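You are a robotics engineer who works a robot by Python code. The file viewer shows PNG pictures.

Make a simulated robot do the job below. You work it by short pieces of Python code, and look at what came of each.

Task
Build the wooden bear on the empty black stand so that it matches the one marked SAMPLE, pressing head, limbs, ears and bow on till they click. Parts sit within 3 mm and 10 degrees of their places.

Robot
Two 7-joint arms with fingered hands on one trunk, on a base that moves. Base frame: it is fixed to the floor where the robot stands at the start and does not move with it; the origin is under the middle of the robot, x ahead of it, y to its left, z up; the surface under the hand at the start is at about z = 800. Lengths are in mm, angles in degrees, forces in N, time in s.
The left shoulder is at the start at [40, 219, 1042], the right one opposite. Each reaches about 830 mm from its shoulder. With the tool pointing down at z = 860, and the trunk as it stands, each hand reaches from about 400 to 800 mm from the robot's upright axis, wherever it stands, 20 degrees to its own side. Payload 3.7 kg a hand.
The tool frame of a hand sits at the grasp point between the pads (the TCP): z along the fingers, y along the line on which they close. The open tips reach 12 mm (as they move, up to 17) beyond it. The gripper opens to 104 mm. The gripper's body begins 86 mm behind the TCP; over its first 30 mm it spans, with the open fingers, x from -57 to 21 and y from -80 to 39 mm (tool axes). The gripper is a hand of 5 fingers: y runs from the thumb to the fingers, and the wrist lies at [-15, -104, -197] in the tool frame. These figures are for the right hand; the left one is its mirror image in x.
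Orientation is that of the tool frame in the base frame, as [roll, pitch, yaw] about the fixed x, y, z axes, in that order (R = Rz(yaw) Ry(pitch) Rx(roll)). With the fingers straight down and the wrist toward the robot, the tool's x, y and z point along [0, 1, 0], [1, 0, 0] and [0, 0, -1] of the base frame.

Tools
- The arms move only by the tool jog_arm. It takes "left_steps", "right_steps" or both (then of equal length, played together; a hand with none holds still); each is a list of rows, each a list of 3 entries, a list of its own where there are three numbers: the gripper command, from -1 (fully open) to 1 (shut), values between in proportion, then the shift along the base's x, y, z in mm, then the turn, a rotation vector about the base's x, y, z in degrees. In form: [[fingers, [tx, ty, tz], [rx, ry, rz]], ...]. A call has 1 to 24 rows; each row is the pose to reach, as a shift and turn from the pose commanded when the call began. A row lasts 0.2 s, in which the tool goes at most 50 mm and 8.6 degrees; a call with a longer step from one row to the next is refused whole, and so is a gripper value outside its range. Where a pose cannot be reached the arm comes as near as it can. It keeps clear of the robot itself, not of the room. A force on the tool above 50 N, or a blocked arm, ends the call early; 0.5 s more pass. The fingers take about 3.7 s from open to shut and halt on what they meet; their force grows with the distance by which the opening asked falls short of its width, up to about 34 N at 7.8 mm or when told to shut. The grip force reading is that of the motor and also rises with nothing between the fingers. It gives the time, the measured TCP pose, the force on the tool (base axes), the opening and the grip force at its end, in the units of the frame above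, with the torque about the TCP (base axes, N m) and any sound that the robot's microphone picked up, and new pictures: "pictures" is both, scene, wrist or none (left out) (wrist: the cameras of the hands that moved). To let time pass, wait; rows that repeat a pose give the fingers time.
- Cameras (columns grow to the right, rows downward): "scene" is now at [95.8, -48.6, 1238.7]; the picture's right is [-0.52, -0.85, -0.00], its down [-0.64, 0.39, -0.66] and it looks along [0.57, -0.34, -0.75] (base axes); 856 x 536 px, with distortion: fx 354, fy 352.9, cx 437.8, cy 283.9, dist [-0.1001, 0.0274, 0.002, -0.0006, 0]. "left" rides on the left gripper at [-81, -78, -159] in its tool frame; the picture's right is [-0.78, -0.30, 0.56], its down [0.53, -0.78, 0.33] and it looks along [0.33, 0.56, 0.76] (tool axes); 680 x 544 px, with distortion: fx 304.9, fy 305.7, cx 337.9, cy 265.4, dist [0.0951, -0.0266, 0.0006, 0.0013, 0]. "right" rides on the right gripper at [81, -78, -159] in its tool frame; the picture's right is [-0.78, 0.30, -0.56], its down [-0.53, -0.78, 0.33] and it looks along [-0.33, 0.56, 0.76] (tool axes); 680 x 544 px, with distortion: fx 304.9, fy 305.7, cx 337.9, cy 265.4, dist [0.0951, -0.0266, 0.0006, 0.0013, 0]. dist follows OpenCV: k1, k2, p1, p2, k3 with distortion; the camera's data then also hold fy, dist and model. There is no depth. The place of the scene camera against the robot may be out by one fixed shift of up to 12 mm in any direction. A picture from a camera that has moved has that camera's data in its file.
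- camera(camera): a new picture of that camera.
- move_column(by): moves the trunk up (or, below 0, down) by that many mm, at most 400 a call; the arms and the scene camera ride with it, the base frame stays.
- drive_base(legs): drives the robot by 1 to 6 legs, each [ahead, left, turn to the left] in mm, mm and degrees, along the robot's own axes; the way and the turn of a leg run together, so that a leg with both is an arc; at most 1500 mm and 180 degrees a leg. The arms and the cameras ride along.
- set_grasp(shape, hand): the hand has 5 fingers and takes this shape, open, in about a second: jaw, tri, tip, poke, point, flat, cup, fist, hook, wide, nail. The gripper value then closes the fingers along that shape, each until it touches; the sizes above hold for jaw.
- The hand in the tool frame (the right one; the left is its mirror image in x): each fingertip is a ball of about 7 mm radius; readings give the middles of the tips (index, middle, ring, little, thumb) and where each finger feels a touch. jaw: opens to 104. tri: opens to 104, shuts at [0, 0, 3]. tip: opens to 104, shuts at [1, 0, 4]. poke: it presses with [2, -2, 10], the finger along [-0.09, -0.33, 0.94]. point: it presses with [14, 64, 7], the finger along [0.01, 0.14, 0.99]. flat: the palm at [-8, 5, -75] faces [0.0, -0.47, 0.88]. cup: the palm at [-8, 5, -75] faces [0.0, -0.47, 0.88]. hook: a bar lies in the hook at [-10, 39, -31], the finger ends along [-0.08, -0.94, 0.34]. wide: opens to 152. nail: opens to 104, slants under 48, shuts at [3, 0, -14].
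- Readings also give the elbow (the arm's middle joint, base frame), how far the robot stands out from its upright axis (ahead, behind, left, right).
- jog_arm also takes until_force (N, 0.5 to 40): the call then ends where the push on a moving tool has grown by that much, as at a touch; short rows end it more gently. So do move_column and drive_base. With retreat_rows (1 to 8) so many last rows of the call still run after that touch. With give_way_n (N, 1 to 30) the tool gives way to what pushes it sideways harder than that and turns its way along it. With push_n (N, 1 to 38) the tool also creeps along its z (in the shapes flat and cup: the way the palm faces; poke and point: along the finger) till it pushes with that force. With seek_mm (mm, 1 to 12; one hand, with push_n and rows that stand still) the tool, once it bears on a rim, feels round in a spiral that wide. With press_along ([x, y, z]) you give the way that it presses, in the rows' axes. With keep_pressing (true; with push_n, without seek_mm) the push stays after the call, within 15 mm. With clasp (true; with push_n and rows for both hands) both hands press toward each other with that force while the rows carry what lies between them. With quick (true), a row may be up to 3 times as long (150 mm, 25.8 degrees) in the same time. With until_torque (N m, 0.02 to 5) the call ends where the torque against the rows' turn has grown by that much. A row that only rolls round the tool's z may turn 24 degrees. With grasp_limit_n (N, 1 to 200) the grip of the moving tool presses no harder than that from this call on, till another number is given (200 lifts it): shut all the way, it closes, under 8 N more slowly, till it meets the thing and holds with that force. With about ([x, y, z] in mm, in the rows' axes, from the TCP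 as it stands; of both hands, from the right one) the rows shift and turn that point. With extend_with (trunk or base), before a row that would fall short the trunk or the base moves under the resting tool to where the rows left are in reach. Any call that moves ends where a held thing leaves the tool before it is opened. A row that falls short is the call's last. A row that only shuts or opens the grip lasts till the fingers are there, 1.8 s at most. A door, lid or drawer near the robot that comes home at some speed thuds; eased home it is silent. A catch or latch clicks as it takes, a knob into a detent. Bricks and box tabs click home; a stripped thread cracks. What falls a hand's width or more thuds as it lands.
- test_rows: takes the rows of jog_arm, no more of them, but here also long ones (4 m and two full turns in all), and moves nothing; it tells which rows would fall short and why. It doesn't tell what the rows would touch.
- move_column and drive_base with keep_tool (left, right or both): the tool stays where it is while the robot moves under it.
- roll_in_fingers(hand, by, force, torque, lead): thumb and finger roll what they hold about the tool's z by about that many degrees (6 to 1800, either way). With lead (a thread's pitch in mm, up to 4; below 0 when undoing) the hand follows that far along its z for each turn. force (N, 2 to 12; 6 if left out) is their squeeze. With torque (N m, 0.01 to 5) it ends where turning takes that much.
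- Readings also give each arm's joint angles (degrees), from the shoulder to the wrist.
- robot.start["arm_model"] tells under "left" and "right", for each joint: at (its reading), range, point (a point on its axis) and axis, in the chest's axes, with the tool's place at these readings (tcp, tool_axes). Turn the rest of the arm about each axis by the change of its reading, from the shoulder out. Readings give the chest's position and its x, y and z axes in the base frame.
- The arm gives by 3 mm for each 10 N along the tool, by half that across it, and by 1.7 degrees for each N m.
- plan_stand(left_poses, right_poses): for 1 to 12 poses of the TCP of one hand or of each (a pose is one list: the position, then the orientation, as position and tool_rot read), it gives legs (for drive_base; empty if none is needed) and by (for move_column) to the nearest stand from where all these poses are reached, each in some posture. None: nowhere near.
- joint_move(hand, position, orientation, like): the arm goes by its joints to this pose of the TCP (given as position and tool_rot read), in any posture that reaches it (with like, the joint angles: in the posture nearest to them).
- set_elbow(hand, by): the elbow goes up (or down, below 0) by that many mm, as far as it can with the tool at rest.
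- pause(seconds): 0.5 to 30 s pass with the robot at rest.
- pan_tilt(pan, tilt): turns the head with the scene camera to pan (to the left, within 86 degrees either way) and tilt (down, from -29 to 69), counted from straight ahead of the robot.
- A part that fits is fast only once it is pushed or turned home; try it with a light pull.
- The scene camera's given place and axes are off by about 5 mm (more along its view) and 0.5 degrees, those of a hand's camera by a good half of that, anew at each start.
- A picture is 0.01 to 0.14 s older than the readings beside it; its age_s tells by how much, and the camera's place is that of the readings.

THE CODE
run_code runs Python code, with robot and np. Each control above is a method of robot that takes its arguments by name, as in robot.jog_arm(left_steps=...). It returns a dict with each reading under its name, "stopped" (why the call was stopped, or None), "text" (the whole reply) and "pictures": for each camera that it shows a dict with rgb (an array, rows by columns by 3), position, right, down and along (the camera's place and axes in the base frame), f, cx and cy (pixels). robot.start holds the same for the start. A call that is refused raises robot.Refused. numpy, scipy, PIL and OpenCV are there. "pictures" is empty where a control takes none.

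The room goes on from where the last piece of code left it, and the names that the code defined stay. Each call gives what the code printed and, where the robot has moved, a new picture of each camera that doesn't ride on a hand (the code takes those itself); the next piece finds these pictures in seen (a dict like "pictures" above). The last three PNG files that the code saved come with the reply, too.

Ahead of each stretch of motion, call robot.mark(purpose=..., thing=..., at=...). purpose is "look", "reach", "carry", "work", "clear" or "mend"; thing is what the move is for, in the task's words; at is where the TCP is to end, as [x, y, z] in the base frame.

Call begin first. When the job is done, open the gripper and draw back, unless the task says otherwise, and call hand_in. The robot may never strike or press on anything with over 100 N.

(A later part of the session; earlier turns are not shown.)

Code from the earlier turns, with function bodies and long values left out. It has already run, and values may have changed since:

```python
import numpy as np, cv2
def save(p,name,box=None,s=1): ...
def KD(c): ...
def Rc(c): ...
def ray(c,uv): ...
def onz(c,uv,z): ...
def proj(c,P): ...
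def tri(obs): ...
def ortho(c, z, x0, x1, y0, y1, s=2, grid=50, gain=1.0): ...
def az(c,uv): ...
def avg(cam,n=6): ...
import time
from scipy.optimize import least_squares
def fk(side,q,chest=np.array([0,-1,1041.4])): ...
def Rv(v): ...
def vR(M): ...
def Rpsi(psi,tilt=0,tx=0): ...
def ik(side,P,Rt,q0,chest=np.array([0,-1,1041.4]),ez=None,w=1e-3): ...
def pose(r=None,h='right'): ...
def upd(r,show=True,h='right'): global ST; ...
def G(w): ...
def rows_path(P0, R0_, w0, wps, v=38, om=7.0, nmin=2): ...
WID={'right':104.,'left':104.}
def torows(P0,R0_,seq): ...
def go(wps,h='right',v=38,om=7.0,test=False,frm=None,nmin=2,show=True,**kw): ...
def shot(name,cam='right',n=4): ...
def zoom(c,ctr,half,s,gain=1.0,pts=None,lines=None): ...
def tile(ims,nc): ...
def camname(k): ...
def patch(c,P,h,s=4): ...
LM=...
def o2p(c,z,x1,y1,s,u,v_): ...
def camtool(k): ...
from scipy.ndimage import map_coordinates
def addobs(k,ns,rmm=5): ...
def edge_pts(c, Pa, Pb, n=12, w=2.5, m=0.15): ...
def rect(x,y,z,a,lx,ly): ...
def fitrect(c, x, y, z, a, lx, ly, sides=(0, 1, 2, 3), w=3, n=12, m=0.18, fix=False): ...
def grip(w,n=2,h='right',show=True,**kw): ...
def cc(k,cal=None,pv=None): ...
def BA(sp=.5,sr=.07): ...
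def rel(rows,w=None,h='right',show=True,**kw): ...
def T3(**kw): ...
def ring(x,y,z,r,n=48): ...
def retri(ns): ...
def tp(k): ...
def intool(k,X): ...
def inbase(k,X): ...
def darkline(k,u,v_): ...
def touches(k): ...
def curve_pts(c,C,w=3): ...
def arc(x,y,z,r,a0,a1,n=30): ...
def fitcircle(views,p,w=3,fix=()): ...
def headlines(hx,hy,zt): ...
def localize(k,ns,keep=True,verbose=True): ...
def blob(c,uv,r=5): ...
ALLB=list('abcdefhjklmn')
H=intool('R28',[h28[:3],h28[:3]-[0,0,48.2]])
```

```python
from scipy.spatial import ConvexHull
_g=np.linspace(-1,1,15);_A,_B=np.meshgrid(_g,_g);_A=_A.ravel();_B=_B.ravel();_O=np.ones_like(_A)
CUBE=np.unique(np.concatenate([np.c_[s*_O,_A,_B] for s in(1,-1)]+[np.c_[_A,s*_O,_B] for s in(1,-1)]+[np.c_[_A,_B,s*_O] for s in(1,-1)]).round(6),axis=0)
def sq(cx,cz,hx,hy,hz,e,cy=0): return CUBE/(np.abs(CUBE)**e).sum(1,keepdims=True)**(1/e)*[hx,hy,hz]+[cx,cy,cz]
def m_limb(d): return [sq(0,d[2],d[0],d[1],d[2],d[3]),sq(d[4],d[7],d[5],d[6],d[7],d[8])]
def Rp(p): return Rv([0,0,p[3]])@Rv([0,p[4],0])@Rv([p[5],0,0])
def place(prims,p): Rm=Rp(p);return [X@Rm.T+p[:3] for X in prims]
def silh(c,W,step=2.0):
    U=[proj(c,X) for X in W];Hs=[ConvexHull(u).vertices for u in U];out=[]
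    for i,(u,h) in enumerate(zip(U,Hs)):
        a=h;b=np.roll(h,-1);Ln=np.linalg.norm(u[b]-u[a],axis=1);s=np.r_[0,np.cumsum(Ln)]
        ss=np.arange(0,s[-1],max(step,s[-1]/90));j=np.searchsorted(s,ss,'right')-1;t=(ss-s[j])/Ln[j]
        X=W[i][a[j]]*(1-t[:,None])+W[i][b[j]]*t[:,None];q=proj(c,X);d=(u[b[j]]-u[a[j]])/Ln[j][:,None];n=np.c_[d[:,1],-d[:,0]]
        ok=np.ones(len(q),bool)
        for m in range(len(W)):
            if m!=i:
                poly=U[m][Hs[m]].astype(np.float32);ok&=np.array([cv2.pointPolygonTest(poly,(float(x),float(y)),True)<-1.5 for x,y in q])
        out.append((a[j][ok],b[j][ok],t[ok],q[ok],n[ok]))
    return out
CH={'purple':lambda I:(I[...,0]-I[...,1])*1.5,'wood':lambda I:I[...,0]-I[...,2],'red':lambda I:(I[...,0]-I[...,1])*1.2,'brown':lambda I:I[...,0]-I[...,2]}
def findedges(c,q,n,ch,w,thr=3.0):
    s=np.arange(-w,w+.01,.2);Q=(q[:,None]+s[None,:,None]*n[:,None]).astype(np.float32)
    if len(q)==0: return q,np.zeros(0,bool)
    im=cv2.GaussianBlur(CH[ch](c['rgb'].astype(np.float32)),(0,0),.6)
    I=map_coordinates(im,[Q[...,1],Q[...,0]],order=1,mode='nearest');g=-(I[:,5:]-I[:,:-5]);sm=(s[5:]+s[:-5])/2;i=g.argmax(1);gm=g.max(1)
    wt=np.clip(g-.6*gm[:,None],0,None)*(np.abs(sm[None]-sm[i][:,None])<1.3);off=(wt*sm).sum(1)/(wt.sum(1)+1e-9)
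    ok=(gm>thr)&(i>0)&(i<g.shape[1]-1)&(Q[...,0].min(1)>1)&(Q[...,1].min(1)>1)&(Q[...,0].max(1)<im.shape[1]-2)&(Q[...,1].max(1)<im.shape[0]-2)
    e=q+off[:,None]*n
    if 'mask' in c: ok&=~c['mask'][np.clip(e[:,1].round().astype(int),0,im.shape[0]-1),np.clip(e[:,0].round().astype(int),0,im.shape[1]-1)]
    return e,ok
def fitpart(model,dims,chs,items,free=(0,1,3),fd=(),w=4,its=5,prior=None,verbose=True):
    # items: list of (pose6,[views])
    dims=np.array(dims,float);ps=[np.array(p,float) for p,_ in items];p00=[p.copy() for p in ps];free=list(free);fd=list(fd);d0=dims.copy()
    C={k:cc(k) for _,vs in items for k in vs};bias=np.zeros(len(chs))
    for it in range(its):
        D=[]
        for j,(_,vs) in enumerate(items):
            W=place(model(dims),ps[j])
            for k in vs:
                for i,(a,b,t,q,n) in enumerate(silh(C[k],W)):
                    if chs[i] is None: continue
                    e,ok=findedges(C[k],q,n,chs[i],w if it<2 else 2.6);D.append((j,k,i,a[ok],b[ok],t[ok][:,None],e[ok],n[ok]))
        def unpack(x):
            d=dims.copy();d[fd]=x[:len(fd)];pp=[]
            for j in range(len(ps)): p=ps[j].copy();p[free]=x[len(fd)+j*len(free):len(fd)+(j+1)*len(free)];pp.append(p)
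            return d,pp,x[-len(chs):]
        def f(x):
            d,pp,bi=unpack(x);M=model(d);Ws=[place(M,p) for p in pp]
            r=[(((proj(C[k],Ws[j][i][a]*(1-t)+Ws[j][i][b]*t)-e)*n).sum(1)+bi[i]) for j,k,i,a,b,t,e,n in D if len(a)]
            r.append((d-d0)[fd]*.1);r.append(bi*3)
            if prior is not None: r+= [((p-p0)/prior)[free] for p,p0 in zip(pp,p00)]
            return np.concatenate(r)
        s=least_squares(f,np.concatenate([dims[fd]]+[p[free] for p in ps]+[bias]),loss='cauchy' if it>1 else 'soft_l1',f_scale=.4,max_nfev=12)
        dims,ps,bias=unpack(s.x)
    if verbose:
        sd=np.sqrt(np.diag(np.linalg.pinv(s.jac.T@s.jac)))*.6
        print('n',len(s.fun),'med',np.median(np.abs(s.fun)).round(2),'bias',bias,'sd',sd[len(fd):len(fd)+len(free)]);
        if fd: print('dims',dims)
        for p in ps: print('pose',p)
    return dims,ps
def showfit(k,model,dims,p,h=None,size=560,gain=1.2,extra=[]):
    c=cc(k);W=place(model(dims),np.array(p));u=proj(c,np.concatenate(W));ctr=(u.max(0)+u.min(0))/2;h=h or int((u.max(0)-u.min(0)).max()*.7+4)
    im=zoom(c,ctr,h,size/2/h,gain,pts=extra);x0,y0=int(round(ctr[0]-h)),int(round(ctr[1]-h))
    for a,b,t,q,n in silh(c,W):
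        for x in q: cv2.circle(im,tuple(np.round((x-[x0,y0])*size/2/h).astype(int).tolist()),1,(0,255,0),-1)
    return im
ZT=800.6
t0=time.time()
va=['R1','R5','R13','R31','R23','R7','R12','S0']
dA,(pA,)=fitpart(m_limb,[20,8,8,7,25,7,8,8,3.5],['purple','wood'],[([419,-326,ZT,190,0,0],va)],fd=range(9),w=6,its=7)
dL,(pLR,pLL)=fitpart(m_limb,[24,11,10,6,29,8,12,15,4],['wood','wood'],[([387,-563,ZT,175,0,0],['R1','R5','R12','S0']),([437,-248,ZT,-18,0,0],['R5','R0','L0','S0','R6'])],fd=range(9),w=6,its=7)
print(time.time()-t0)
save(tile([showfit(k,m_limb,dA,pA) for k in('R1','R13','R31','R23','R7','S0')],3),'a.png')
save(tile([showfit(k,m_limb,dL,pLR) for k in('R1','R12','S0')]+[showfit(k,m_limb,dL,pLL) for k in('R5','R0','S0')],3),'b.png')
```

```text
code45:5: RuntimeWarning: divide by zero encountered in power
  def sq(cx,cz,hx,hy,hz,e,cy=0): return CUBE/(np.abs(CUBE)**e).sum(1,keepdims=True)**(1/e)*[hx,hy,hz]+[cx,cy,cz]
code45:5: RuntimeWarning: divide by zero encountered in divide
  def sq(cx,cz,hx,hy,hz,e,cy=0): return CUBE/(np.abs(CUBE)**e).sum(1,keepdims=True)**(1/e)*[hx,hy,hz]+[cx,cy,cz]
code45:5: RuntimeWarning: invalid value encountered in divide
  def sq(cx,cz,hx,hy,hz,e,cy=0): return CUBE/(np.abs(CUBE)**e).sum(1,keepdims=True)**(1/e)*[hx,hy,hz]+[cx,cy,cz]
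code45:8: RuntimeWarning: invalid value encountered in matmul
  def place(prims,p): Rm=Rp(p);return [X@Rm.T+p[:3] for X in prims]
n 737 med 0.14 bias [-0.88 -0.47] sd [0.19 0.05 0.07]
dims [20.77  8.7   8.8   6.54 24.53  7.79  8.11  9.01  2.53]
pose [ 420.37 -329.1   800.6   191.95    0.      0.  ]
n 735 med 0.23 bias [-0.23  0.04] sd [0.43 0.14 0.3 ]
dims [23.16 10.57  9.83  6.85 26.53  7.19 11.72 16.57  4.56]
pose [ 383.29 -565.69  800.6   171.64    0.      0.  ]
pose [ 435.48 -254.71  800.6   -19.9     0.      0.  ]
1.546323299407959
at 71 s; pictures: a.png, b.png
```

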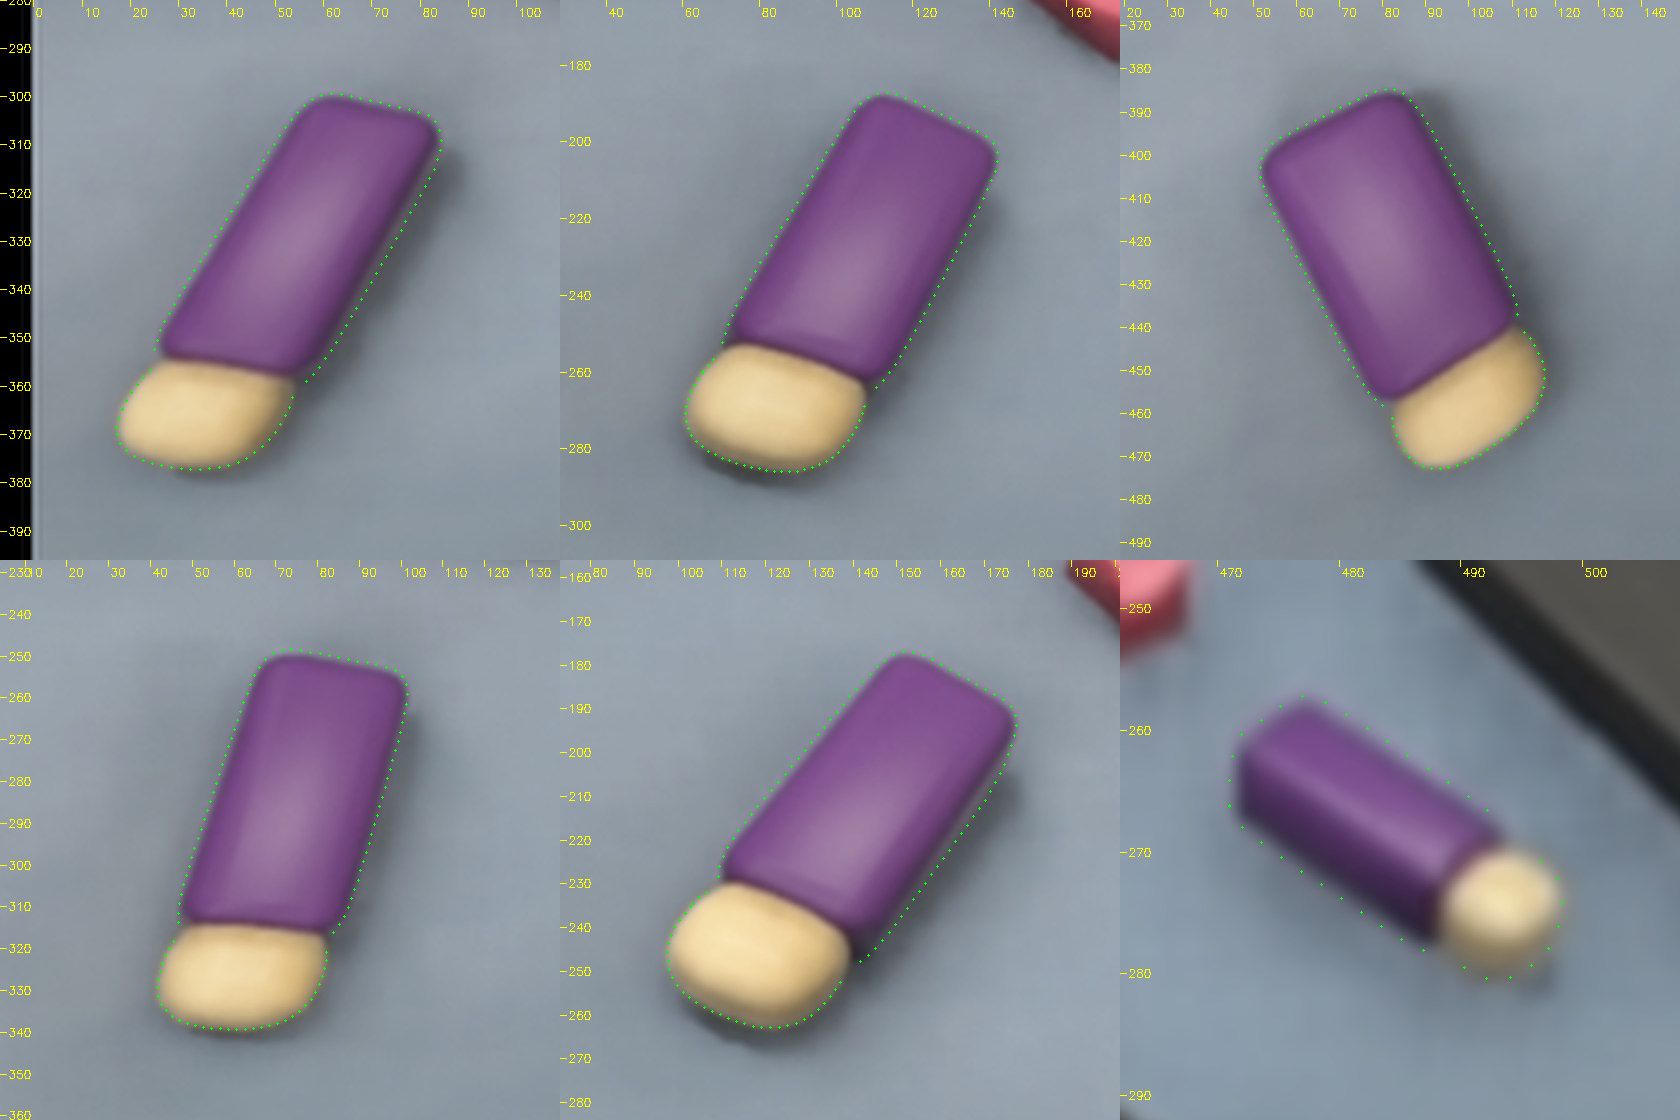

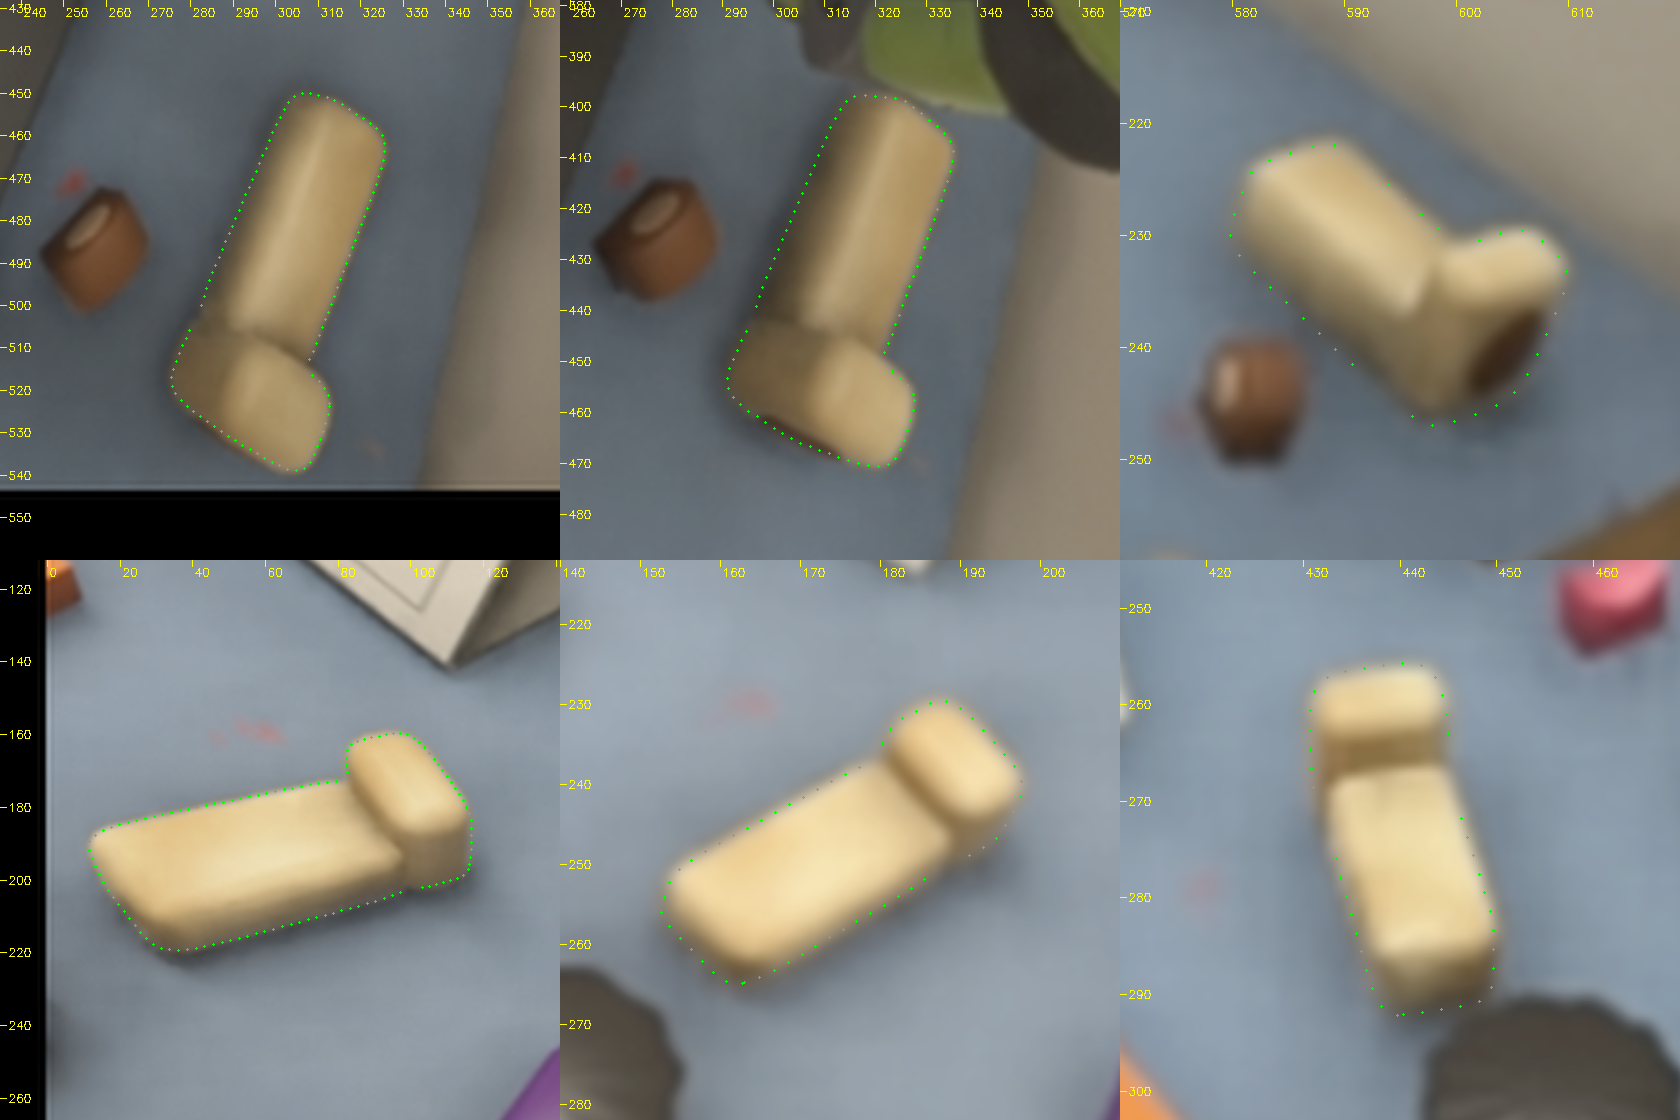

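```python
import inspect
def sq(cx,cz,hx,hy,hz,e,cy=0): e=float(np.clip(e,1.5,14));return CUBE/(np.abs(CUBE)**e).sum(1,keepdims=True)**(1/e)*[hx,hy,hz]+[cx,cy,cz]
def fitpart(model,dims,chs,items,free=(0,1,3),fd=(),w=4,its=5,prior=None,verbose=True):
    dims=np.array(dims,float);ps=[np.array(p,float) for p,_ in items];p00=[p.copy() for p in ps];free=list(free);fd=list(fd);d0=dims.copy()
    C={k:cc(k) for _,vs in items for k in vs}
    for it in range(its):
        D=[]
        for j,(_,vs) in enumerate(items):
            W=place(model(dims),ps[j])
            for k in vs:
                for i,(a,b,t,q,n) in enumerate(silh(C[k],W,1.2)):
                    if chs[i] is None: continue
                    e,ok=findedges(C[k],q,n,chs[i],w if it<2 else 2.6);D.append((j,k,i,a[ok],b[ok],t[ok][:,None],e[ok],n[ok]))
        def unpack(x):
            d=dims.copy();d[fd]+=x[:len(fd)];pp=[]
            for j in range(len(ps)): p=ps[j].copy();p[free]+=x[len(fd)+j*len(free):len(fd)+(j+1)*len(free)];pp.append(p)
            return d,pp
        def f(x):
            d,pp=unpack(x);M=model(d);Ws=[place(M,p) for p in pp]
            r=[(((proj(C[k],Ws[j][i][a]*(1-t)+Ws[j][i][b]*t)-e)*n).sum(1)) for j,k,i,a,b,t,e,n in D if len(a)]
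            r=np.concatenate(r);sc=.4 if it>1 else 1.2;r=[np.sign(r)*sc*np.sqrt(np.log1p((r/sc)**2))]
            r.append((d-d0)[fd]*.1)
            if prior is not None: r+= [((p-p0)/prior)[free] for p,p0 in zip(pp,p00)]
            return np.concatenate(r)
        s=least_squares(f,np.zeros(len(fd)+len(ps)*len(free)),max_nfev=25,diff_step=None)
        dims,ps=unpack(s.x)
    if verbose:
        sd=np.sqrt(np.diag(np.linalg.pinv(s.jac.T@s.jac)))*.6
        print('n',len(s.fun),'med',np.median(np.abs(s.fun)).round(2),'sd',sd[len(fd):len(fd)+len(free)],end=' ');
        if fd: print('dims',dims)
        for p in ps: print('pose',p)
    return dims,ps
dA,(pA,)=fitpart(m_limb,dA,['purple','wood'],[(pA,va+['R24','R29','R6'])],fd=range(9))
dL,(pLR,pLL)=fitpart(m_limb,dL,['wood','wood'],[(pLR,['R1','R5','R12','S0']),(pLL,['R5','R0','L0','S0','R6'])],fd=range(9))
_,(pB,)=fitpart(m_limb,dA,['purple','wood'],[([378,18,ZT,0,0,0],['S0','L0'])])
for k in('S0','L0','R0'): print(k,'loose arm',end=' ');fitpart(m_limb,dA,['purple','wood'],[(pA,[k])])
for k in('S0','L0','R0'): print(k,'loose leg',end=' ');fitpart(m_limb,dL,['wood','wood'],[(pLL,[k])])
for k in('R1','R5','R12','R23','R29','S1'): print(k,'stand',fitrect(cc(k),398.2,-450,816.6,.8,126,96,w=3,n=40,m=.02))
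print('R0 sample stand',fitrect(cc('R0'),413.5,-58.7,816.6,-.55,126,96,sides=(0,1),w=2,n=60,m=.02,fix=True))
for vs in(['L0'],['R0'],['L0','R0']): print(vs,end=' ');_,(sl,)=fitpart(m_limb,dL,['wood','wood'],[([444,-80,816.6,-.5,0,0],vs)],free=(0,1),w=3)
print(end='left leg ');_,(sl2,)=fitpart(m_limb,dL,[None,'wood'],[([444,-38,816.6,-.5,0,0],['L0'])],free=(0,1),w=3)
for vs in(['L0'],['R0'],['S0']): print(vs,end=' ');fitpart(m_limb,dA,['purple','wood'],[([402,-93,868,-.5,0,0],vs)],free=(0,1),w=3)
_,(sa,)=fitpart(m_limb,dA,['purple','wood'],[([402,-93,868,-.5,0,0],['L0','R0','S0'])],free=(0,1,2),w=3)
print('crown',fitcircle([('L0',100,260)],[390.3,-58.7,948,23.44],fix=(2,3),w=2.5),fitcircle([('S0',120,240)],[390.3,-58.7,948,23.44],fix=(2,3),w=2.5))
save(tile([showfit(k,m_limb,dL,sl) for k in('L0','R0')]+[showfit('S0',m_limb,dA,pB)]+[showfit(k,m_limb,dA,sa) for k in('L0','R0','S0')],3),'b.png')
```

```text
n 1298 med 0.16 sd [0.13 0.03 0.05] dims [20.25  8.28  8.52  6.86 24.55  7.52  7.9   8.86  2.5 ]
pose [ 420.37 -329.09  800.6   191.92    0.      0.  ]
n 994 med 0.22 sd [0.37 0.11 0.23] dims [23.4  10.54 10.04  5.82 26.24  7.29 11.8  16.76  4.4 ]
pose [ 383.04 -565.5   800.6   171.48    0.      0.  ]
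pose [ 435.62 -254.88  800.6   -19.96    0.      0.  ]
n 137 med 0.45 sd [0.31 0.14 0.55] pose [380.18  18.25 800.6   -0.22   0.     0.  ]
S0 loose arm n 58 med 0.36 sd [0.42 0.32 1.06] pose [ 421.28 -330.36  800.6   188.78    0.      0.  ]
L0 loose arm n 92 med 0.2 sd [0.16 0.13 0.46] pose [ 420.12 -328.87  800.6   192.17    0.      0.  ]
R0 loose arm n 66 med 0.28 sd [0.32 0.19 0.66] pose [ 420.68 -329.36  800.6   191.2     0.      0.  ]
S0 loose leg n 69 med 0.16 sd [0.44 0.25 0.54] pose [ 434.92 -254.85  800.6   -19.05    0.      0.  ]
L0 loose leg n 101 med 0.26 sd [0.2  0.14 0.36] pose [ 435.46 -255.36  800.6   -19.33    0.      0.  ]
R0 loose leg n 93 med 0.18 sd [0.24 0.13 0.46] pose [ 435.98 -254.75  800.6   -20.3     0.      0.  ]
R1 stand (array([ 397.39, -449.35,    0.5 ,  127.34,   96.03]), 0.05)
R5 stand (array([ 397.69, -449.13,    0.45,  126.16,   96.29]), 0.08)
R12 stand (array([ 397.07, -449.81,    0.54,  127.04,   94.22]), 0.06)
R23 stand (array([ 397.29, -449.76,    0.54,  127.05,   94.27]), 0.06)
R29 stand (array([ 397.68, -449.68,    0.54,  127.11,   93.98]), 0.07)
S1 stand (array([ 396.51, -448.47,    0.7 ,  126.49,   95.43]), 0.2)
R0 sample stand (array([414.74, -58.49,  -0.6 , 126.  ,  96.  ]), 0.1)
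['L0'] n 51 med 0.23 sd [0.32 0.21] pose [443.95 -79.75 816.6   -0.5    0.     0.  ]
['R0'] n 87 med 0.18 sd [0.15 0.11] pose [443.61 -80.37 816.6   -0.5    0.     0.  ]
['L0', 'R0'] n 137 med 0.23 sd [0.13 0.1 ] pose [443.66 -80.25 816.6   -0.5    0.     0.  ]
left leg n 28 med 0.11 sd [0.33 0.29] pose [444.45 -37.58 816.6   -0.5    0.     0.  ]
['L0'] n 59 med 0.28 sd [0.27 0.17] pose [404.43 -92.03 868.    -0.5    0.     0.  ]
['R0'] n 32 med 0.18 sd [0.26 0.16] pose [403.09 -92.25 868.    -0.5    0.     0.  ]
['S0'] n 45 med 0.16 sd [0.52 0.17] pose [403.17 -91.84 868.    -0.5    0.     0.  ]
n 137 med 0.27 sd [0.26 0.11 0.33] pose [404.45 -91.97 866.87  -0.5    0.     0.  ]
crown (array([389.92, -58.98, 948.  ,  23.44]), np.float64(0.05105605460131794)) (array([389.27, -58.6 , 948.  ,  23.44]), np.float64(0.11878381935522453))
at 71 s; pictures: b.png
```

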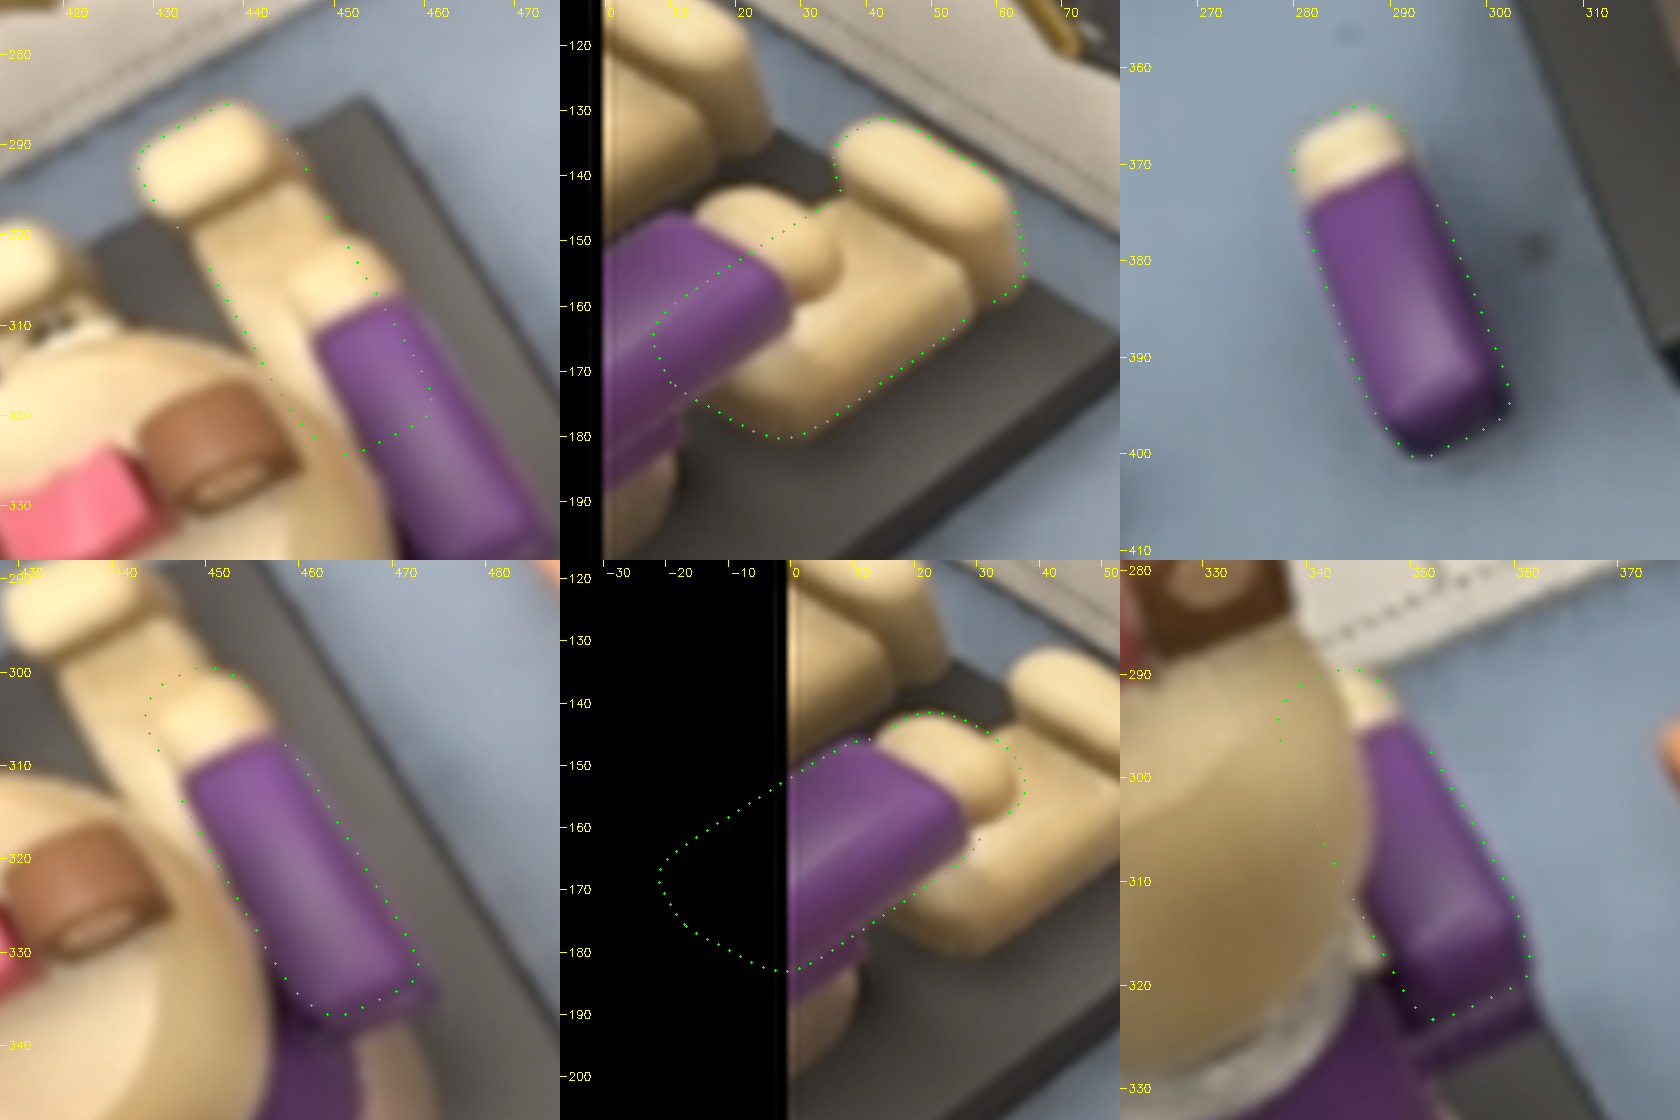

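```python
def ontool(sk,rk,uv,x):
    P,Rm=tp(rk);o,d=ray(cc(sk),uv);o=(o-P)@Rm;d=d@Rm;return (o+d*(x-o[0])/d[0]).round()
print('open70: iDIP',ontool('S2','R2',(498,180),17),'iPIP',ontool('S2','R2',(499,168.5),19),'iMCP',ontool('S2','R2',(511,149),14),'tIP',ontool('S2','R2',(546.5,191),9),'tMCP',ontool('S2','R2',(549.5,175),0),'then',ontool('S2','R2',(546,160),0))
print('closed: iDIP',ontool('S18','R18',(538.5,182),17),'iPIP',ontool('S18','R18',(535.5,170),19),'tIP',ontool('S18','R18',(555,186),9),'tMCP',ontool('S18','R18',(563,176),0))
for n,a,b in(('mDIP',(550,188),(374,307)),('mPIP',(539.5,185),(376,272)),('iDIP',(527,188.5),(351,255)),('tIP',(558,215.5),(312,395))):
    X,e=tri([(cc('S24'),a),(cc('R24'),b)]);print(n,intool('R24',X),e)
for n,a,b in(('iDIP',(498,180),(342,245)),('iPIP',(499,168.5),(369.5,219)),('tIP',(546.5,191),(306.5,392))):
    X,e=tri([(cc('S2'),a),(cc('R2'),b)]);print(n,intool('R2',X),e)
print('cam',ontool('S29','R29',(507,71),86),ontool('S2','R2',(577,129),86))
T={'legRpick':([386,-566,815],-98.5,18),'legRput':([371,-471,832],-89.5,18),'legRup':([350,-471,880],-89.5,18),'legLpick':([432,-253,815],70,18),'legLput':([371,-429,832],-89.5,18),'legLup':([360,-429,860],-89.5,18),'Apick':([415,-330,813],12,-35),'Aput':([402,-416,890],0,-35),'Bpick':([386,18,813],180,3),'Bup':([386,18,930],180,3),'Bput':([402,-484,890],0,3),'ear':([421,-430,970],0,0),'ear1':([510,-424,813],-83,0)}
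for cz in (1041.4,1140,1225):
  print('chest',cz);ch=np.array([0,-1,cz])
  for k,(P_,psi,tl) in T.items():
    best=[]
    for q0_ in ([-5,120,3,116,78,-65,30-psi*.8],[40,70,-50,100,70,-70,10-psi*.8],[100,50,-120,100,90,-70,30-psi*.8]):
        q,e=ik('right',np.array(P_),Rpsi(psi,tl),q0_,ch);pts=fk('right',q,ch)[2]
        best.append((round(e,0),-min(115-abs(q[5]),30),q.round().tolist(),pts[3].round().tolist()))
    print('%9s'%k,sorted(best)[0])
save(tile([zoom(cc('S0'),(215,385),70,5,1.6),zoom(cc('L0'),(365,365),55,6.3,1.5)],2),'a.png')
```

```text
open70: iDIP [ 17.  47. -12.] iPIP [ 19.  47. -38.] iMCP [ 14.  31. -80.] tIP [  9. -48. -19.] tMCP [  0. -44. -46.] then [  0. -31. -72.]
closed: iDIP [17. 16. -8.] iPIP [ 19.  26. -34.] tIP [  9. -22. -16.] tMCP [ -0. -30. -41.]
mDIP [  0.66  -5.75 -44.03] [1.56, 1.56]
mPIP [ -2.    23.42 -31.71] [0.79, 0.79]
iDIP [ 13.68  31.84 -22.64] [1.02, 1.02]
tIP [  8.25 -49.6  -22.4 ] [0.19, 0.19]
iDIP [14.45 46.63 -9.17] [1.76, 1.76]
iPIP [ 17.25  48.18 -37.69] [0.77, 0.77]
tIP [ 10.05 -48.47 -19.25] [0.27, 0.27]
cam [  86.  -77. -169.] [  86.  -86. -176.]
chest 1041.4
 legRpick (np.float64(0.0), -30, [-0.0, 99.0, -15.0, 112.0, 52.0, -81.0, 135.0], [60.0, -532.0, 1088.0])
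  legRput (np.float64(0.0), -30, [-7.0, 104.0, -7.0, 130.0, 53.0, -85.0, 144.0], [69.0, -526.0, 1115.0])
   legRup (np.float64(0.0), -30, [7.0, 116.0, -17.0, 134.0, 63.0, -79.0, 143.0], [42.0, -505.0, 1179.0])
 legLpick (np.float64(0.0), -30, [-57.0, 130.0, 30.0, 91.0, 163.0, -54.0, -70.0], [225.0, -456.0, 1144.0])
  legLput (np.float64(0.0), np.float64(-28.751260629977537), [-25.0, 111.0, 9.0, 134.0, 57.0, -86.0, 154.0], [107.0, -513.0, 1140.0])
   legLup (np.float64(0.0), -30, [-13.0, 114.0, 1.0, 136.0, 62.0, -85.0, 153.0], [89.0, -506.0, 1167.0])
    Apick (np.float64(0.0), -30, [-41.0, 143.0, 11.0, 137.0, 32.0, -61.0, 90.0], [221.0, -407.0, 1223.0])
     Aput (np.float64(0.0), -30, [-15.0, 123.0, 4.0, 134.0, 50.0, -65.0, 61.0], [106.0, -483.0, 1205.0])
    Bpick (np.float64(0.0), np.float64(-9.323449267228654), [85.0, 4.0, -88.0, 70.0, 118.0, -106.0, -108.0], [357.0, -218.0, 1013.0])
      Bup (np.float64(0.0), np.float64(-3.4063199854645347), [99.0, 3.0, -87.0, 68.0, 132.0, -112.0, -104.0], [354.0, -214.0, 1092.0])
     Bput (np.float64(0.0), -30, [22.0, 113.0, -33.0, 108.0, 107.0, -38.0, 6.0], [12.0, -514.0, 1155.0])
      ear (np.float64(0.0), -30, [16.0, 104.0, -2.0, 111.0, 94.0, -64.0, 22.0], [39.0, -526.0, 1119.0])
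     ear1 (np.float64(0.0), -30, [-52.0, 146.0, 19.0, 91.0, 91.0, -66.0, 126.0], [261.0, -391.0, 1191.0])
chest 1140
 legRpick (np.float64(0.0), -30, [-7.0, 76.0, -10.0, 107.0, 32.0, -85.0, 130.0], [51.0, -526.0, 1062.0])
  legRput (np.float64(0.0), -30, [99.0, 85.0, -127.0, 124.0, 36.0, -84.0, 148.0], [85.0, -533.0, 1136.0])
   legRup (np.float64(0.0), -30, [-5.0, 99.0, -18.0, 131.0, 43.0, -84.0, 148.0], [63.0, -532.0, 1182.0])
 legLpick (np.float64(0.0), -30, [40.0, 52.0, -41.0, 85.0, 100.0, -81.0, -46.0], [185.0, -459.0, 993.0])
  legLput (np.float64(0.0), np.float64(-25.48521987562492), [97.0, 78.0, -126.0, 128.0, 38.0, -90.0, 156.0], [120.0, -526.0, 1139.0])
   legLup (np.float64(0.0), np.float64(-22.0330191556058), [104.0, 82.0, -128.0, 132.0, 40.0, -93.0, 153.0], [100.0, -530.0, 1144.0])
    Apick (np.float64(0.0), -30, [-64.0, 146.0, 13.0, 129.0, 18.0, -68.0, 103.0], [286.0, -392.0, 1242.0])
     Aput (np.float64(0.0), -30, [-39.0, 129.0, 3.0, 132.0, 30.0, -63.0, 85.0], [182.0, -462.0, 1286.0])
    Bpick (np.float64(0.0), np.float64(-12.956784020129035), [73.0, 2.0, -89.0, 65.0, 107.0, -102.0, -114.0], [344.0, -208.0, 1049.0])
      Bup (np.float64(0.0), np.float64(-8.759320292886386), [87.0, 4.0, -88.0, 71.0, 121.0, -106.0, -107.0], [358.0, -218.0, 1125.0])
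     Bput (np.float64(0.0), -30, [5.0, 110.0, -34.0, 108.0, 98.0, -20.0, 12.0], [48.0, -520.0, 1240.0])
      ear (np.float64(0.0), -30, [16.0, 104.0, -21.0, 116.0, 83.0, -46.0, 28.0], [39.0, -527.0, 1214.0])
     ear1 (np.float64(0.0), np.float64(-22.0702392867761), [76.0, 54.0, -93.0, 86.0, 50.0, -93.0, 120.0], [237.0, -462.0, 1090.0])
chest 1225
 legRpick (np.float64(0.0), -30, [-5.0, 62.0, -14.0, 97.0, 18.0, -79.0, 126.0], [47.0, -497.0, 1074.0])
  legRput (np.float64(0.0), -30, [16.0, 76.0, -51.0, 115.0, 22.0, -82.0, 146.0], [79.0, -521.0, 1140.0])
   legRup (np.float64(0.0), -30, [12.0, 84.0, -44.0, 124.0, 27.0, -84.0, 147.0], [63.0, -532.0, 1184.0])
 legLpick (np.float64(0.0), -30, [33.0, 44.0, -37.0, 75.0, 93.0, -79.0, -56.0], [181.0, -430.0, 1036.0])
  legLput (np.float64(0.0), -30, [71.0, 72.0, -114.0, 118.0, 28.0, -83.0, 163.0], [145.0, -515.0, 1182.0])
   legLup (np.float64(0.0), np.float64(-29.60528038106017), [81.0, 76.0, -121.0, 124.0, 30.0, -85.0, 163.0], [133.0, -521.0, 1201.0])
    Apick (np.float64(0.0), -30, [31.0, 60.0, -71.0, 117.0, -2.0, -75.0, 49.0], [135.0, -483.0, 1078.0])
     Aput (np.float64(0.0), -30, [-60.0, 140.0, 3.0, 124.0, 18.0, -63.0, 108.0], [262.0, -419.0, 1332.0])
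    Bpick (np.float64(0.0), np.float64(-18.942092656976058), [67.0, -2.0, -95.0, 53.0, 103.0, -96.0, -123.0], [329.0, -185.0, 1099.0])
      Bup (np.float64(0.0), np.float64(-11.7084486260338), [77.0, 3.0, -89.0, 67.0, 110.0, -103.0, -111.0], [349.0, -213.0, 1153.0])
     Bput (np.float64(0.0), -30, [-12.0, 99.0, -25.0, 103.0, 77.0, -16.0, 25.0], [67.0, -532.0, 1266.0])
      ear (np.float64(0.0), -30, [-5.0, 104.0, -17.0, 115.0, 68.0, -32.0, 41.0], [66.0, -527.0, 1295.0])
     ear1 (np.float64(0.0), -30, [78.0, 47.0, -113.0, 77.0, 55.0, -77.0, 129.0], [264.0, -436.0, 1169.0])
at 71 s; pictures: a.png
```

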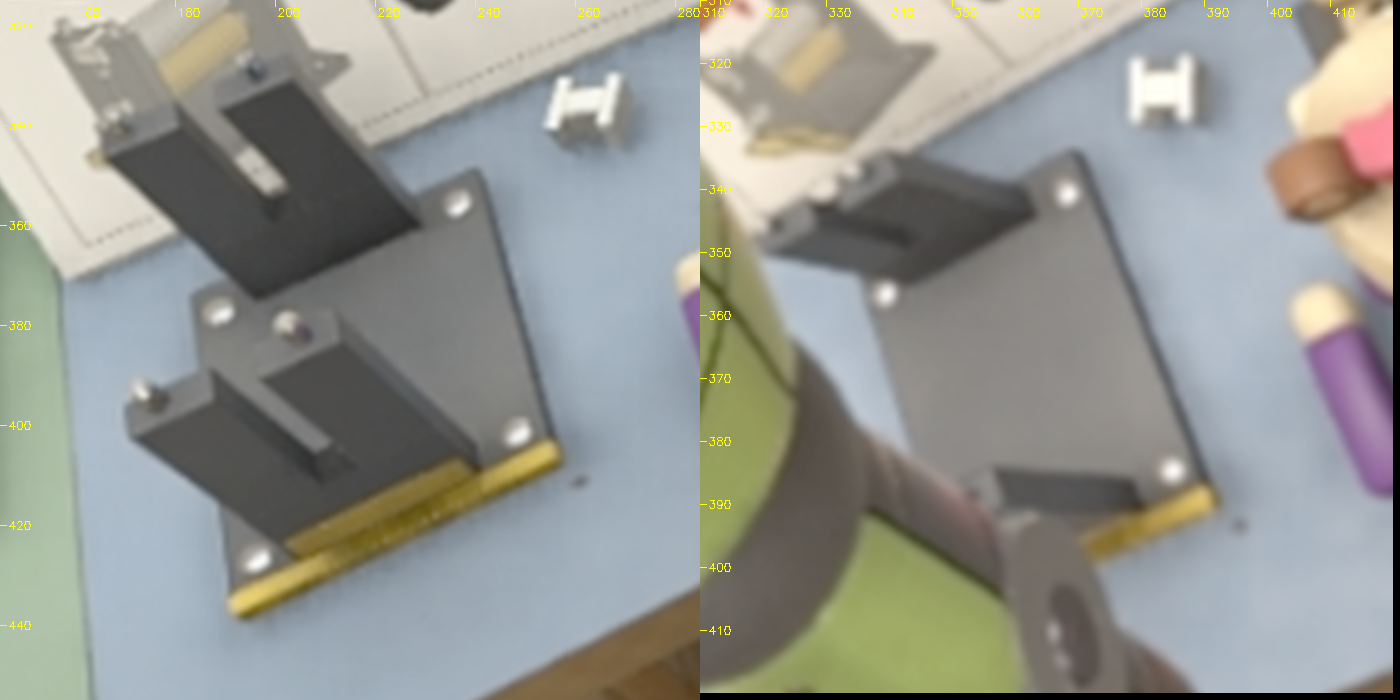

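```python
def handsph(a,shape):
    S=[]
    def chain(n,pts):
        for (p,r),(q,s) in zip(pts[:-1],pts[1:]):
            for t in np.linspace(0,1,4): S.append((n,*(np.array(p)*(1-t)+np.array(q)*t),r*(1-t)+s*t))
    xi=9 if shape=='tri' else 1.5
    def fing(x,xm): return [((x,a,4),6.8),(((3*x+xm)/4,10+.86*a,-9),8.5),(((x+xm)/2,22+.58*a,-36),9.5),((xm,31,-80),12)]
    chain('index',fing(xi,12))
    chain('middle',fing(-9,-10) if shape=='tri' else [((-10,32,-80),12),((-10,23,-33),9.5),((-9,-4,-40),8.5),((-8,-4,-55),7)])
    chain('ring',[((-29,28,-83),12),((-28,21,-39),9.5),((-26,-5,-45),8.5),((-25,-6,-62),7)])
    chain('little',[((-47,22,-88),11),((-44,14,-50),9.5),((-39,-7,-52),8.5),((-37,-7,-68),7)])
    chain('thumb',[((0,-a-2,3),8.5),((0,-16-.76*a,-17),10),((0,-27-.4*a,-43),12),((0,-31,-72),19),((0,-45,-100),20)])
    for y,z in((10,-92),(-15,-108),(-40,-125)): chain('palm',[((6,y,z),17),((-41,y,z),17)])
    chain('wrist',[((-15,-65,-145),35),((-15,-104,-197),54)]);S.append(('cam',86,-82,-172,23))
    return [s[0] for s in S],np.array([s[1:] for s in S])
def sbox(c,h,yaw=0):
    Rm=Rv([0,0,yaw])
    def f(X): q=np.abs((X-c)@Rm)-h;return np.linalg.norm(np.maximum(q,0),axis=1)+np.minimum(q.max(1),0)
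    return f
def srev(x,y,prof):
    pr=np.array(prof,float);pp=np.concatenate([np.linspace(pr[i],pr[i+1],12) for i in range(len(pr)-1)])
    def f(X):
        r=np.hypot(X[:,0]-x,X[:,1]-y);d=np.sqrt((r[:,None]-pp[:,0])**2+(X[:,2][:,None]-pp[:,1])**2).min(1)
        return np.where(r<np.interp(X[:,2],pr[:,1],pr[:,0],0,0),-d,d)
    return f
PROF=[(25,816),(28,828),(25.3,846),(23.5,866),(20,880),(16,888),(20,889),(22.5,895),(19,898.5),(17,899.5),(24,906),(29,917),(30,927),(28.5,938),(23.5,947.5),(0,947.6)]
def slimb(p,d,n):
    Rm=Rp(p);return {n:sbox(p[:3]+Rm@[0,0,d[2]],np.array(d[:3]),p[3]),n+'_end':sbox(p[:3]+Rm@[d[4],0,d[7]],np.array(d[5:8]),p[3])}
wt=T3(S0=(225,352),L0=(362,343.5))
print('wringer',onz(cc('S0'),(229,360),806),onz(cc('S0'),(240,408),806),T3(S0=(203,326),L0=(340,333.5)),T3(S0=(212,377),L0=(356.5,384)))
print('card',onz(cc('R5'),(111.5,141),800.6),T3(S0=(357,83),R0=(293,26.5),L0=(424,44)))
ENV={'table':lambda X:X[:,2]-ZT,'wallR':lambda X:X[:,1]+631,'wallB':lambda X:712-X[:,0],
'stand':sbox([397.5,-449.6,808.6],[63,48,8]),'bear':srev(421.4,-449.6,PROF),'muzzle':sbox([389,-449.9,921],[7,11,8]),'ledge':sbox([421.4,-449.6,864],[8,41,4]),'hpegs':sbox([421.4,-449.6,950],[2.3,22,2.5]),
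'sstand':sbox([413.6,-58.8,808.6],[63,48,8]),'sample':srev(389.8,-58.8,PROF),'smuz':sbox([422,-59,921],[7,11,8]),'sarms':sbox([409,-58.8,873],[27,42.5,12]),'sears':sbox([389.8,-58.8,956],[7,29,9]),'slegs':sbox([449,-58.8,833],[29,33,17]),
'wr1':sbox([385,108,845],[8,28,48]),'wr2':sbox([462,108,845],[8,28,48]),'wrb':sbox([420,108,804],[54,43,5]),'blk':sbox([478,32,808],[12,12,8]),
'knob':srev(375,-243,[(21,800),(21,815),(10,822),(0,823)]),'rolls':sbox([565,-330,815],[55,58,17]),'ear1':sbox([510,-429,808],[8.5,6.5,8],7),'ear2':sbox([372,-522,808],[8.5,6.5,8],-35),'bow':sbox([480,-322,806],[6,10,6]),
'card':lambda X:np.maximum(-232-X[:,1],((501+(X[:,2]-800)*.364)-X[:,0])*.94)}
ENV.update(slimb(pA,dA,'armA'));ENV.update(slimb(pB,dA,'armB'));ENV.update(slimb(pLR,dL,'legR'));ENV.update(slimb(pLL,dL,'legL'))
def clear(poses,a,shape,skip=(),lim=12):
    N,S=handsph(a,shape);out={}
    for P_,R_ in [(p[0],p[1]) for p in poses]:
        X=S[:,:3]@R_.T+P_
        for n,f in ENV.items():
            if n in skip: continue
            d=f(X)-S[:,3];i=d.argmin()
            if d[i]<lim and (n not in out or d[i]<out[n][1]): out[n]=(N[i],round(float(d[i]),1))
    return out
def graspP(ctr,R_,off=(0,-1.5,3.7)): return np.array(ctr,float)-R_@np.array(off)
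for tl in(12,18):
  for tx in(0,-6):
    print('tilt',tl,tx)
    R_=Rpsi(pLR[3]-270,tl,tx);print(' pickR',clear([(graspP(pLR[:3]+Rp(pLR)@[-4,0,12],R_),R_)],23,'tri'))
    R_=Rpsi(pLL[3]+90,tl,tx);print(' pickL',clear([(graspP(pLL[:3]+Rp(pLL)@[-4,0,12],R_),R_)],23,'tri'))
    R_=Rpsi(-89.4,tl,tx)
    for n in('pR','pL'): print(' put',n,clear([(graspP([LM[n][0]-9.7,LM[n][1],828.6+dz],R_),R_) for dz in(0,15,40)],19,'tri'))
```

```text
wringer [467.64  87.57 806.  ] [385.06  89.07 806.  ] (array([473.81,  85.96, 883.23]), [0.07, 0.07]) (array([389.94,  86.75, 883.48]), [0.56, 0.56])
card [ 505.69 -234.81  800.6 ] (array([ 652.29, -238.01, 1064.36]), [1.94, 1.0, 1.04])
tilt 12 0
 pickR {'table': ('middle', 3.0), 'ear2': ('thumb', 7.4), 'legR': ('thumb', 4.5), 'legR_end': ('ring', 7.5)}
 pickL {'table': ('middle', 3.0), 'legL': ('thumb', 4.5), 'legL_end': ('ring', 7.5)}
 put pR {'stand': ('middle', 3.0), 'muzzle': ('thumb', 7.5)}
 put pL {'stand': ('middle', 3.0), 'bear': ('index', 6.7), 'muzzle': ('index', 0.0)}
tilt 12 -6
 pickR {'table': ('thumb', 1.8), 'bear': ('wrist', 6.7), 'muzzle': ('wrist', 3.2), 'ear2': ('thumb', 5.8), 'legR': ('thumb', 4.4), 'legR_end': ('ring', 8.1)}
 pickL {'table': ('thumb', 1.8), 'bear': ('wrist', 8.5), 'hpegs': ('wrist', 6.3), 'legL': ('thumb', 4.4), 'legL_end': ('ring', 8.1)}
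 put pR {'stand': ('thumb', 2.2), 'muzzle': ('thumb', 7.4)}
 put pL {'stand': ('thumb', 2.2), 'bear': ('index', 7.4), 'muzzle': ('index', -0.2)}
tilt 18 0
 pickR {'table': ('middle', 2.1), 'ear2': ('thumb', 6.2), 'legR': ('thumb', 4.5), 'legR_end': ('ring', 3.8)}
 pickL {'table': ('middle', 2.1), 'legL': ('thumb', 4.5), 'legL_end': ('ring', 3.8)}
 put pR {'stand': ('middle', 2.1)}
 put pL {'stand': ('middle', 2.1), 'bear': ('index', 7.0), 'muzzle': ('index', 4.1)}
tilt 18 -6
 pickR {'table': ('thumb', 1.8), 'muzzle': ('wrist', 10.6), 'ear2': ('thumb', 4.8), 'legR': ('thumb', 4.4), 'legR_end': ('ring', 4.7)}
 pickL {'table': ('thumb', 1.8), 'bear': ('wrist', 5.0), 'hpegs': ('wrist', 5.7), 'legL': ('thumb', 4.4), 'legL_end': ('ring', 4.7)}
 put pR {'stand': ('thumb', 2.2)}
 put pL {'stand': ('thumb', 2.2), 'bear': ('index', 8.0), 'muzzle': ('index', 4.5)}
at 71 s; pictures: none, as the robot has not moved
```

```python
ENV['card']=lambda X:np.maximum(-238-X[:,1],((503+(X[:,2]-800)*.55)-X[:,0])*.87)
ENV['wr1']=sbox([389,113,845],[7,27,47]);ENV['wr2']=sbox([471,113,845],[7,27,47])
def dense(P0,R0_,wps): return rows_path(P0,R0_,WID['right'],wps,8,2)
def clearpath(P0,R0_,wps,shape,skip=(),lim=12,a=None):
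    out={}
    for P_,R_,w in dense(P0,R0_,wps):
        for n,v_ in clear([(P_,R_)],a or w/2+7,shape,skip,lim).items():
            if n not in out or v_[1]<out[n][1]: out[n]=v_+(P_.round().tolist(),)
    return out
P,Rm=tp('R32');Rg=Rpsi(pLR[3]-270,16);Pg=graspP(pLR[:3]+Rp(pLR)@[-5,0,11.5],Rg);print(Pg)
wp=[(P+[0,0,42],Rm,72),(P+[-22,-70,42],Rpsi(-68,7),52),(Pg+[0,3,95],Rpsi(-93,15),36),(Pg+[0,0,38],Rg,34)]
print(clearpath(P,Rm,wp+[(Pg,Rg,34)],'tri'))
go(wp+[(Pg,Rg,34)],test=True,frm=(P,Rm))
robot.mark(purpose='clear',thing='head on the post',at=[424,-451,975])
grip(72,1,show=False)
shot('R33');localize('R33',ALLB+['pL','aL'])
robot.mark(purpose='reach',thing='leg lying by the wall',at=Pg.round(1).tolist())
go(wp,frm=(P,Rm),v=30)
shot('R34');shot('S34','scene');localize('R34',ALLB+['pL','pR']);c=cc('R34');save(c,'r.png',s=2);print(tp('R34')[0])
```

```text
[ 386.75 -567.57  815.66]
{'bear': ('thumb', -21.7, [425.0, -451.0, 937.0]), 'muzzle': ('thumb', 11.9, [425.0, -451.0, 937.0]), 'hpegs': ('thumb', -0.7, [425.0, -451.0, 937.0]), 'legR': ('thumb', 5.5, [387.0, -568.0, 818.0]), 'table': ('middle', 1.9, [387.0, -568.0, 816.0]), 'ear2': ('thumb', 6.8, [387.0, -568.0, 816.0]), 'legR_end': ('ring', 4.4, [387.0, -568.0, 816.0])}
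12 rows; every row is in reach
right fingertips at the last pose, as now bent (base frame): [[393.0, -597.0, 815.0], [375.0, -595.0, 810.0], [346.0, -556.0, 872.0], [334.0, -552.0, 874.0], [395.0, -531.0, 814.0]]
R33 pv [ 0.4   0.21  0.35 -0.   -0.02  0.01] {'c': [0.0, -0.1], 'd': [0.1, -0.0], 'e': [-0.0, -0.1], 'j': [0.1, 0.0], 'l': [-0.0, -0.1], 'm': [-0.1, -0.1], 'pL': [-0.0, 0.2], 'aL': [-0.1, -0.0]}
t: 76.5
right_position: [387.1, -566.9, 854.1]
right_tool_rot: [179.7, -16.2, -8.4]
right_wrist_force: [-0.5, 1.2, 1.0]
right_wrist_torque: [0.01, -0.01, 0.02]
right_finger_gap: 35.4
right_gripper_force: 0.0
right_shape: tri
right_fingertips: [[8.4, 24.4, 4.1], [-9.2, 24.3, 3.2], [-25.5, -6.5, -55.1], [-36.0, -7.3, -60.8], [0.4, -25.3, 3.2]]
right_joint angles: [-4.9, 110.2, -10.7, 112.1, 62.9, -77.9, 134.7]
right_elbow: [68.4, -516.9, 1146.3]
right joints allow a turn about the tool's z of: [110.0, -360.0]
stands out: [431.0, 409.0, 294.0, 625.0]
chest position: [0.9, -3.3, 1039.3]
--
R34 pv [ 0.62 -0.32 -1.1  -0.   -0.02  0.01] {'n': [0.0, 0.5], 'pR': [-0.1, -0.3]}
[ 387.08 -565.5   854.04]
at 76 s; pictures: scene, r.png
```

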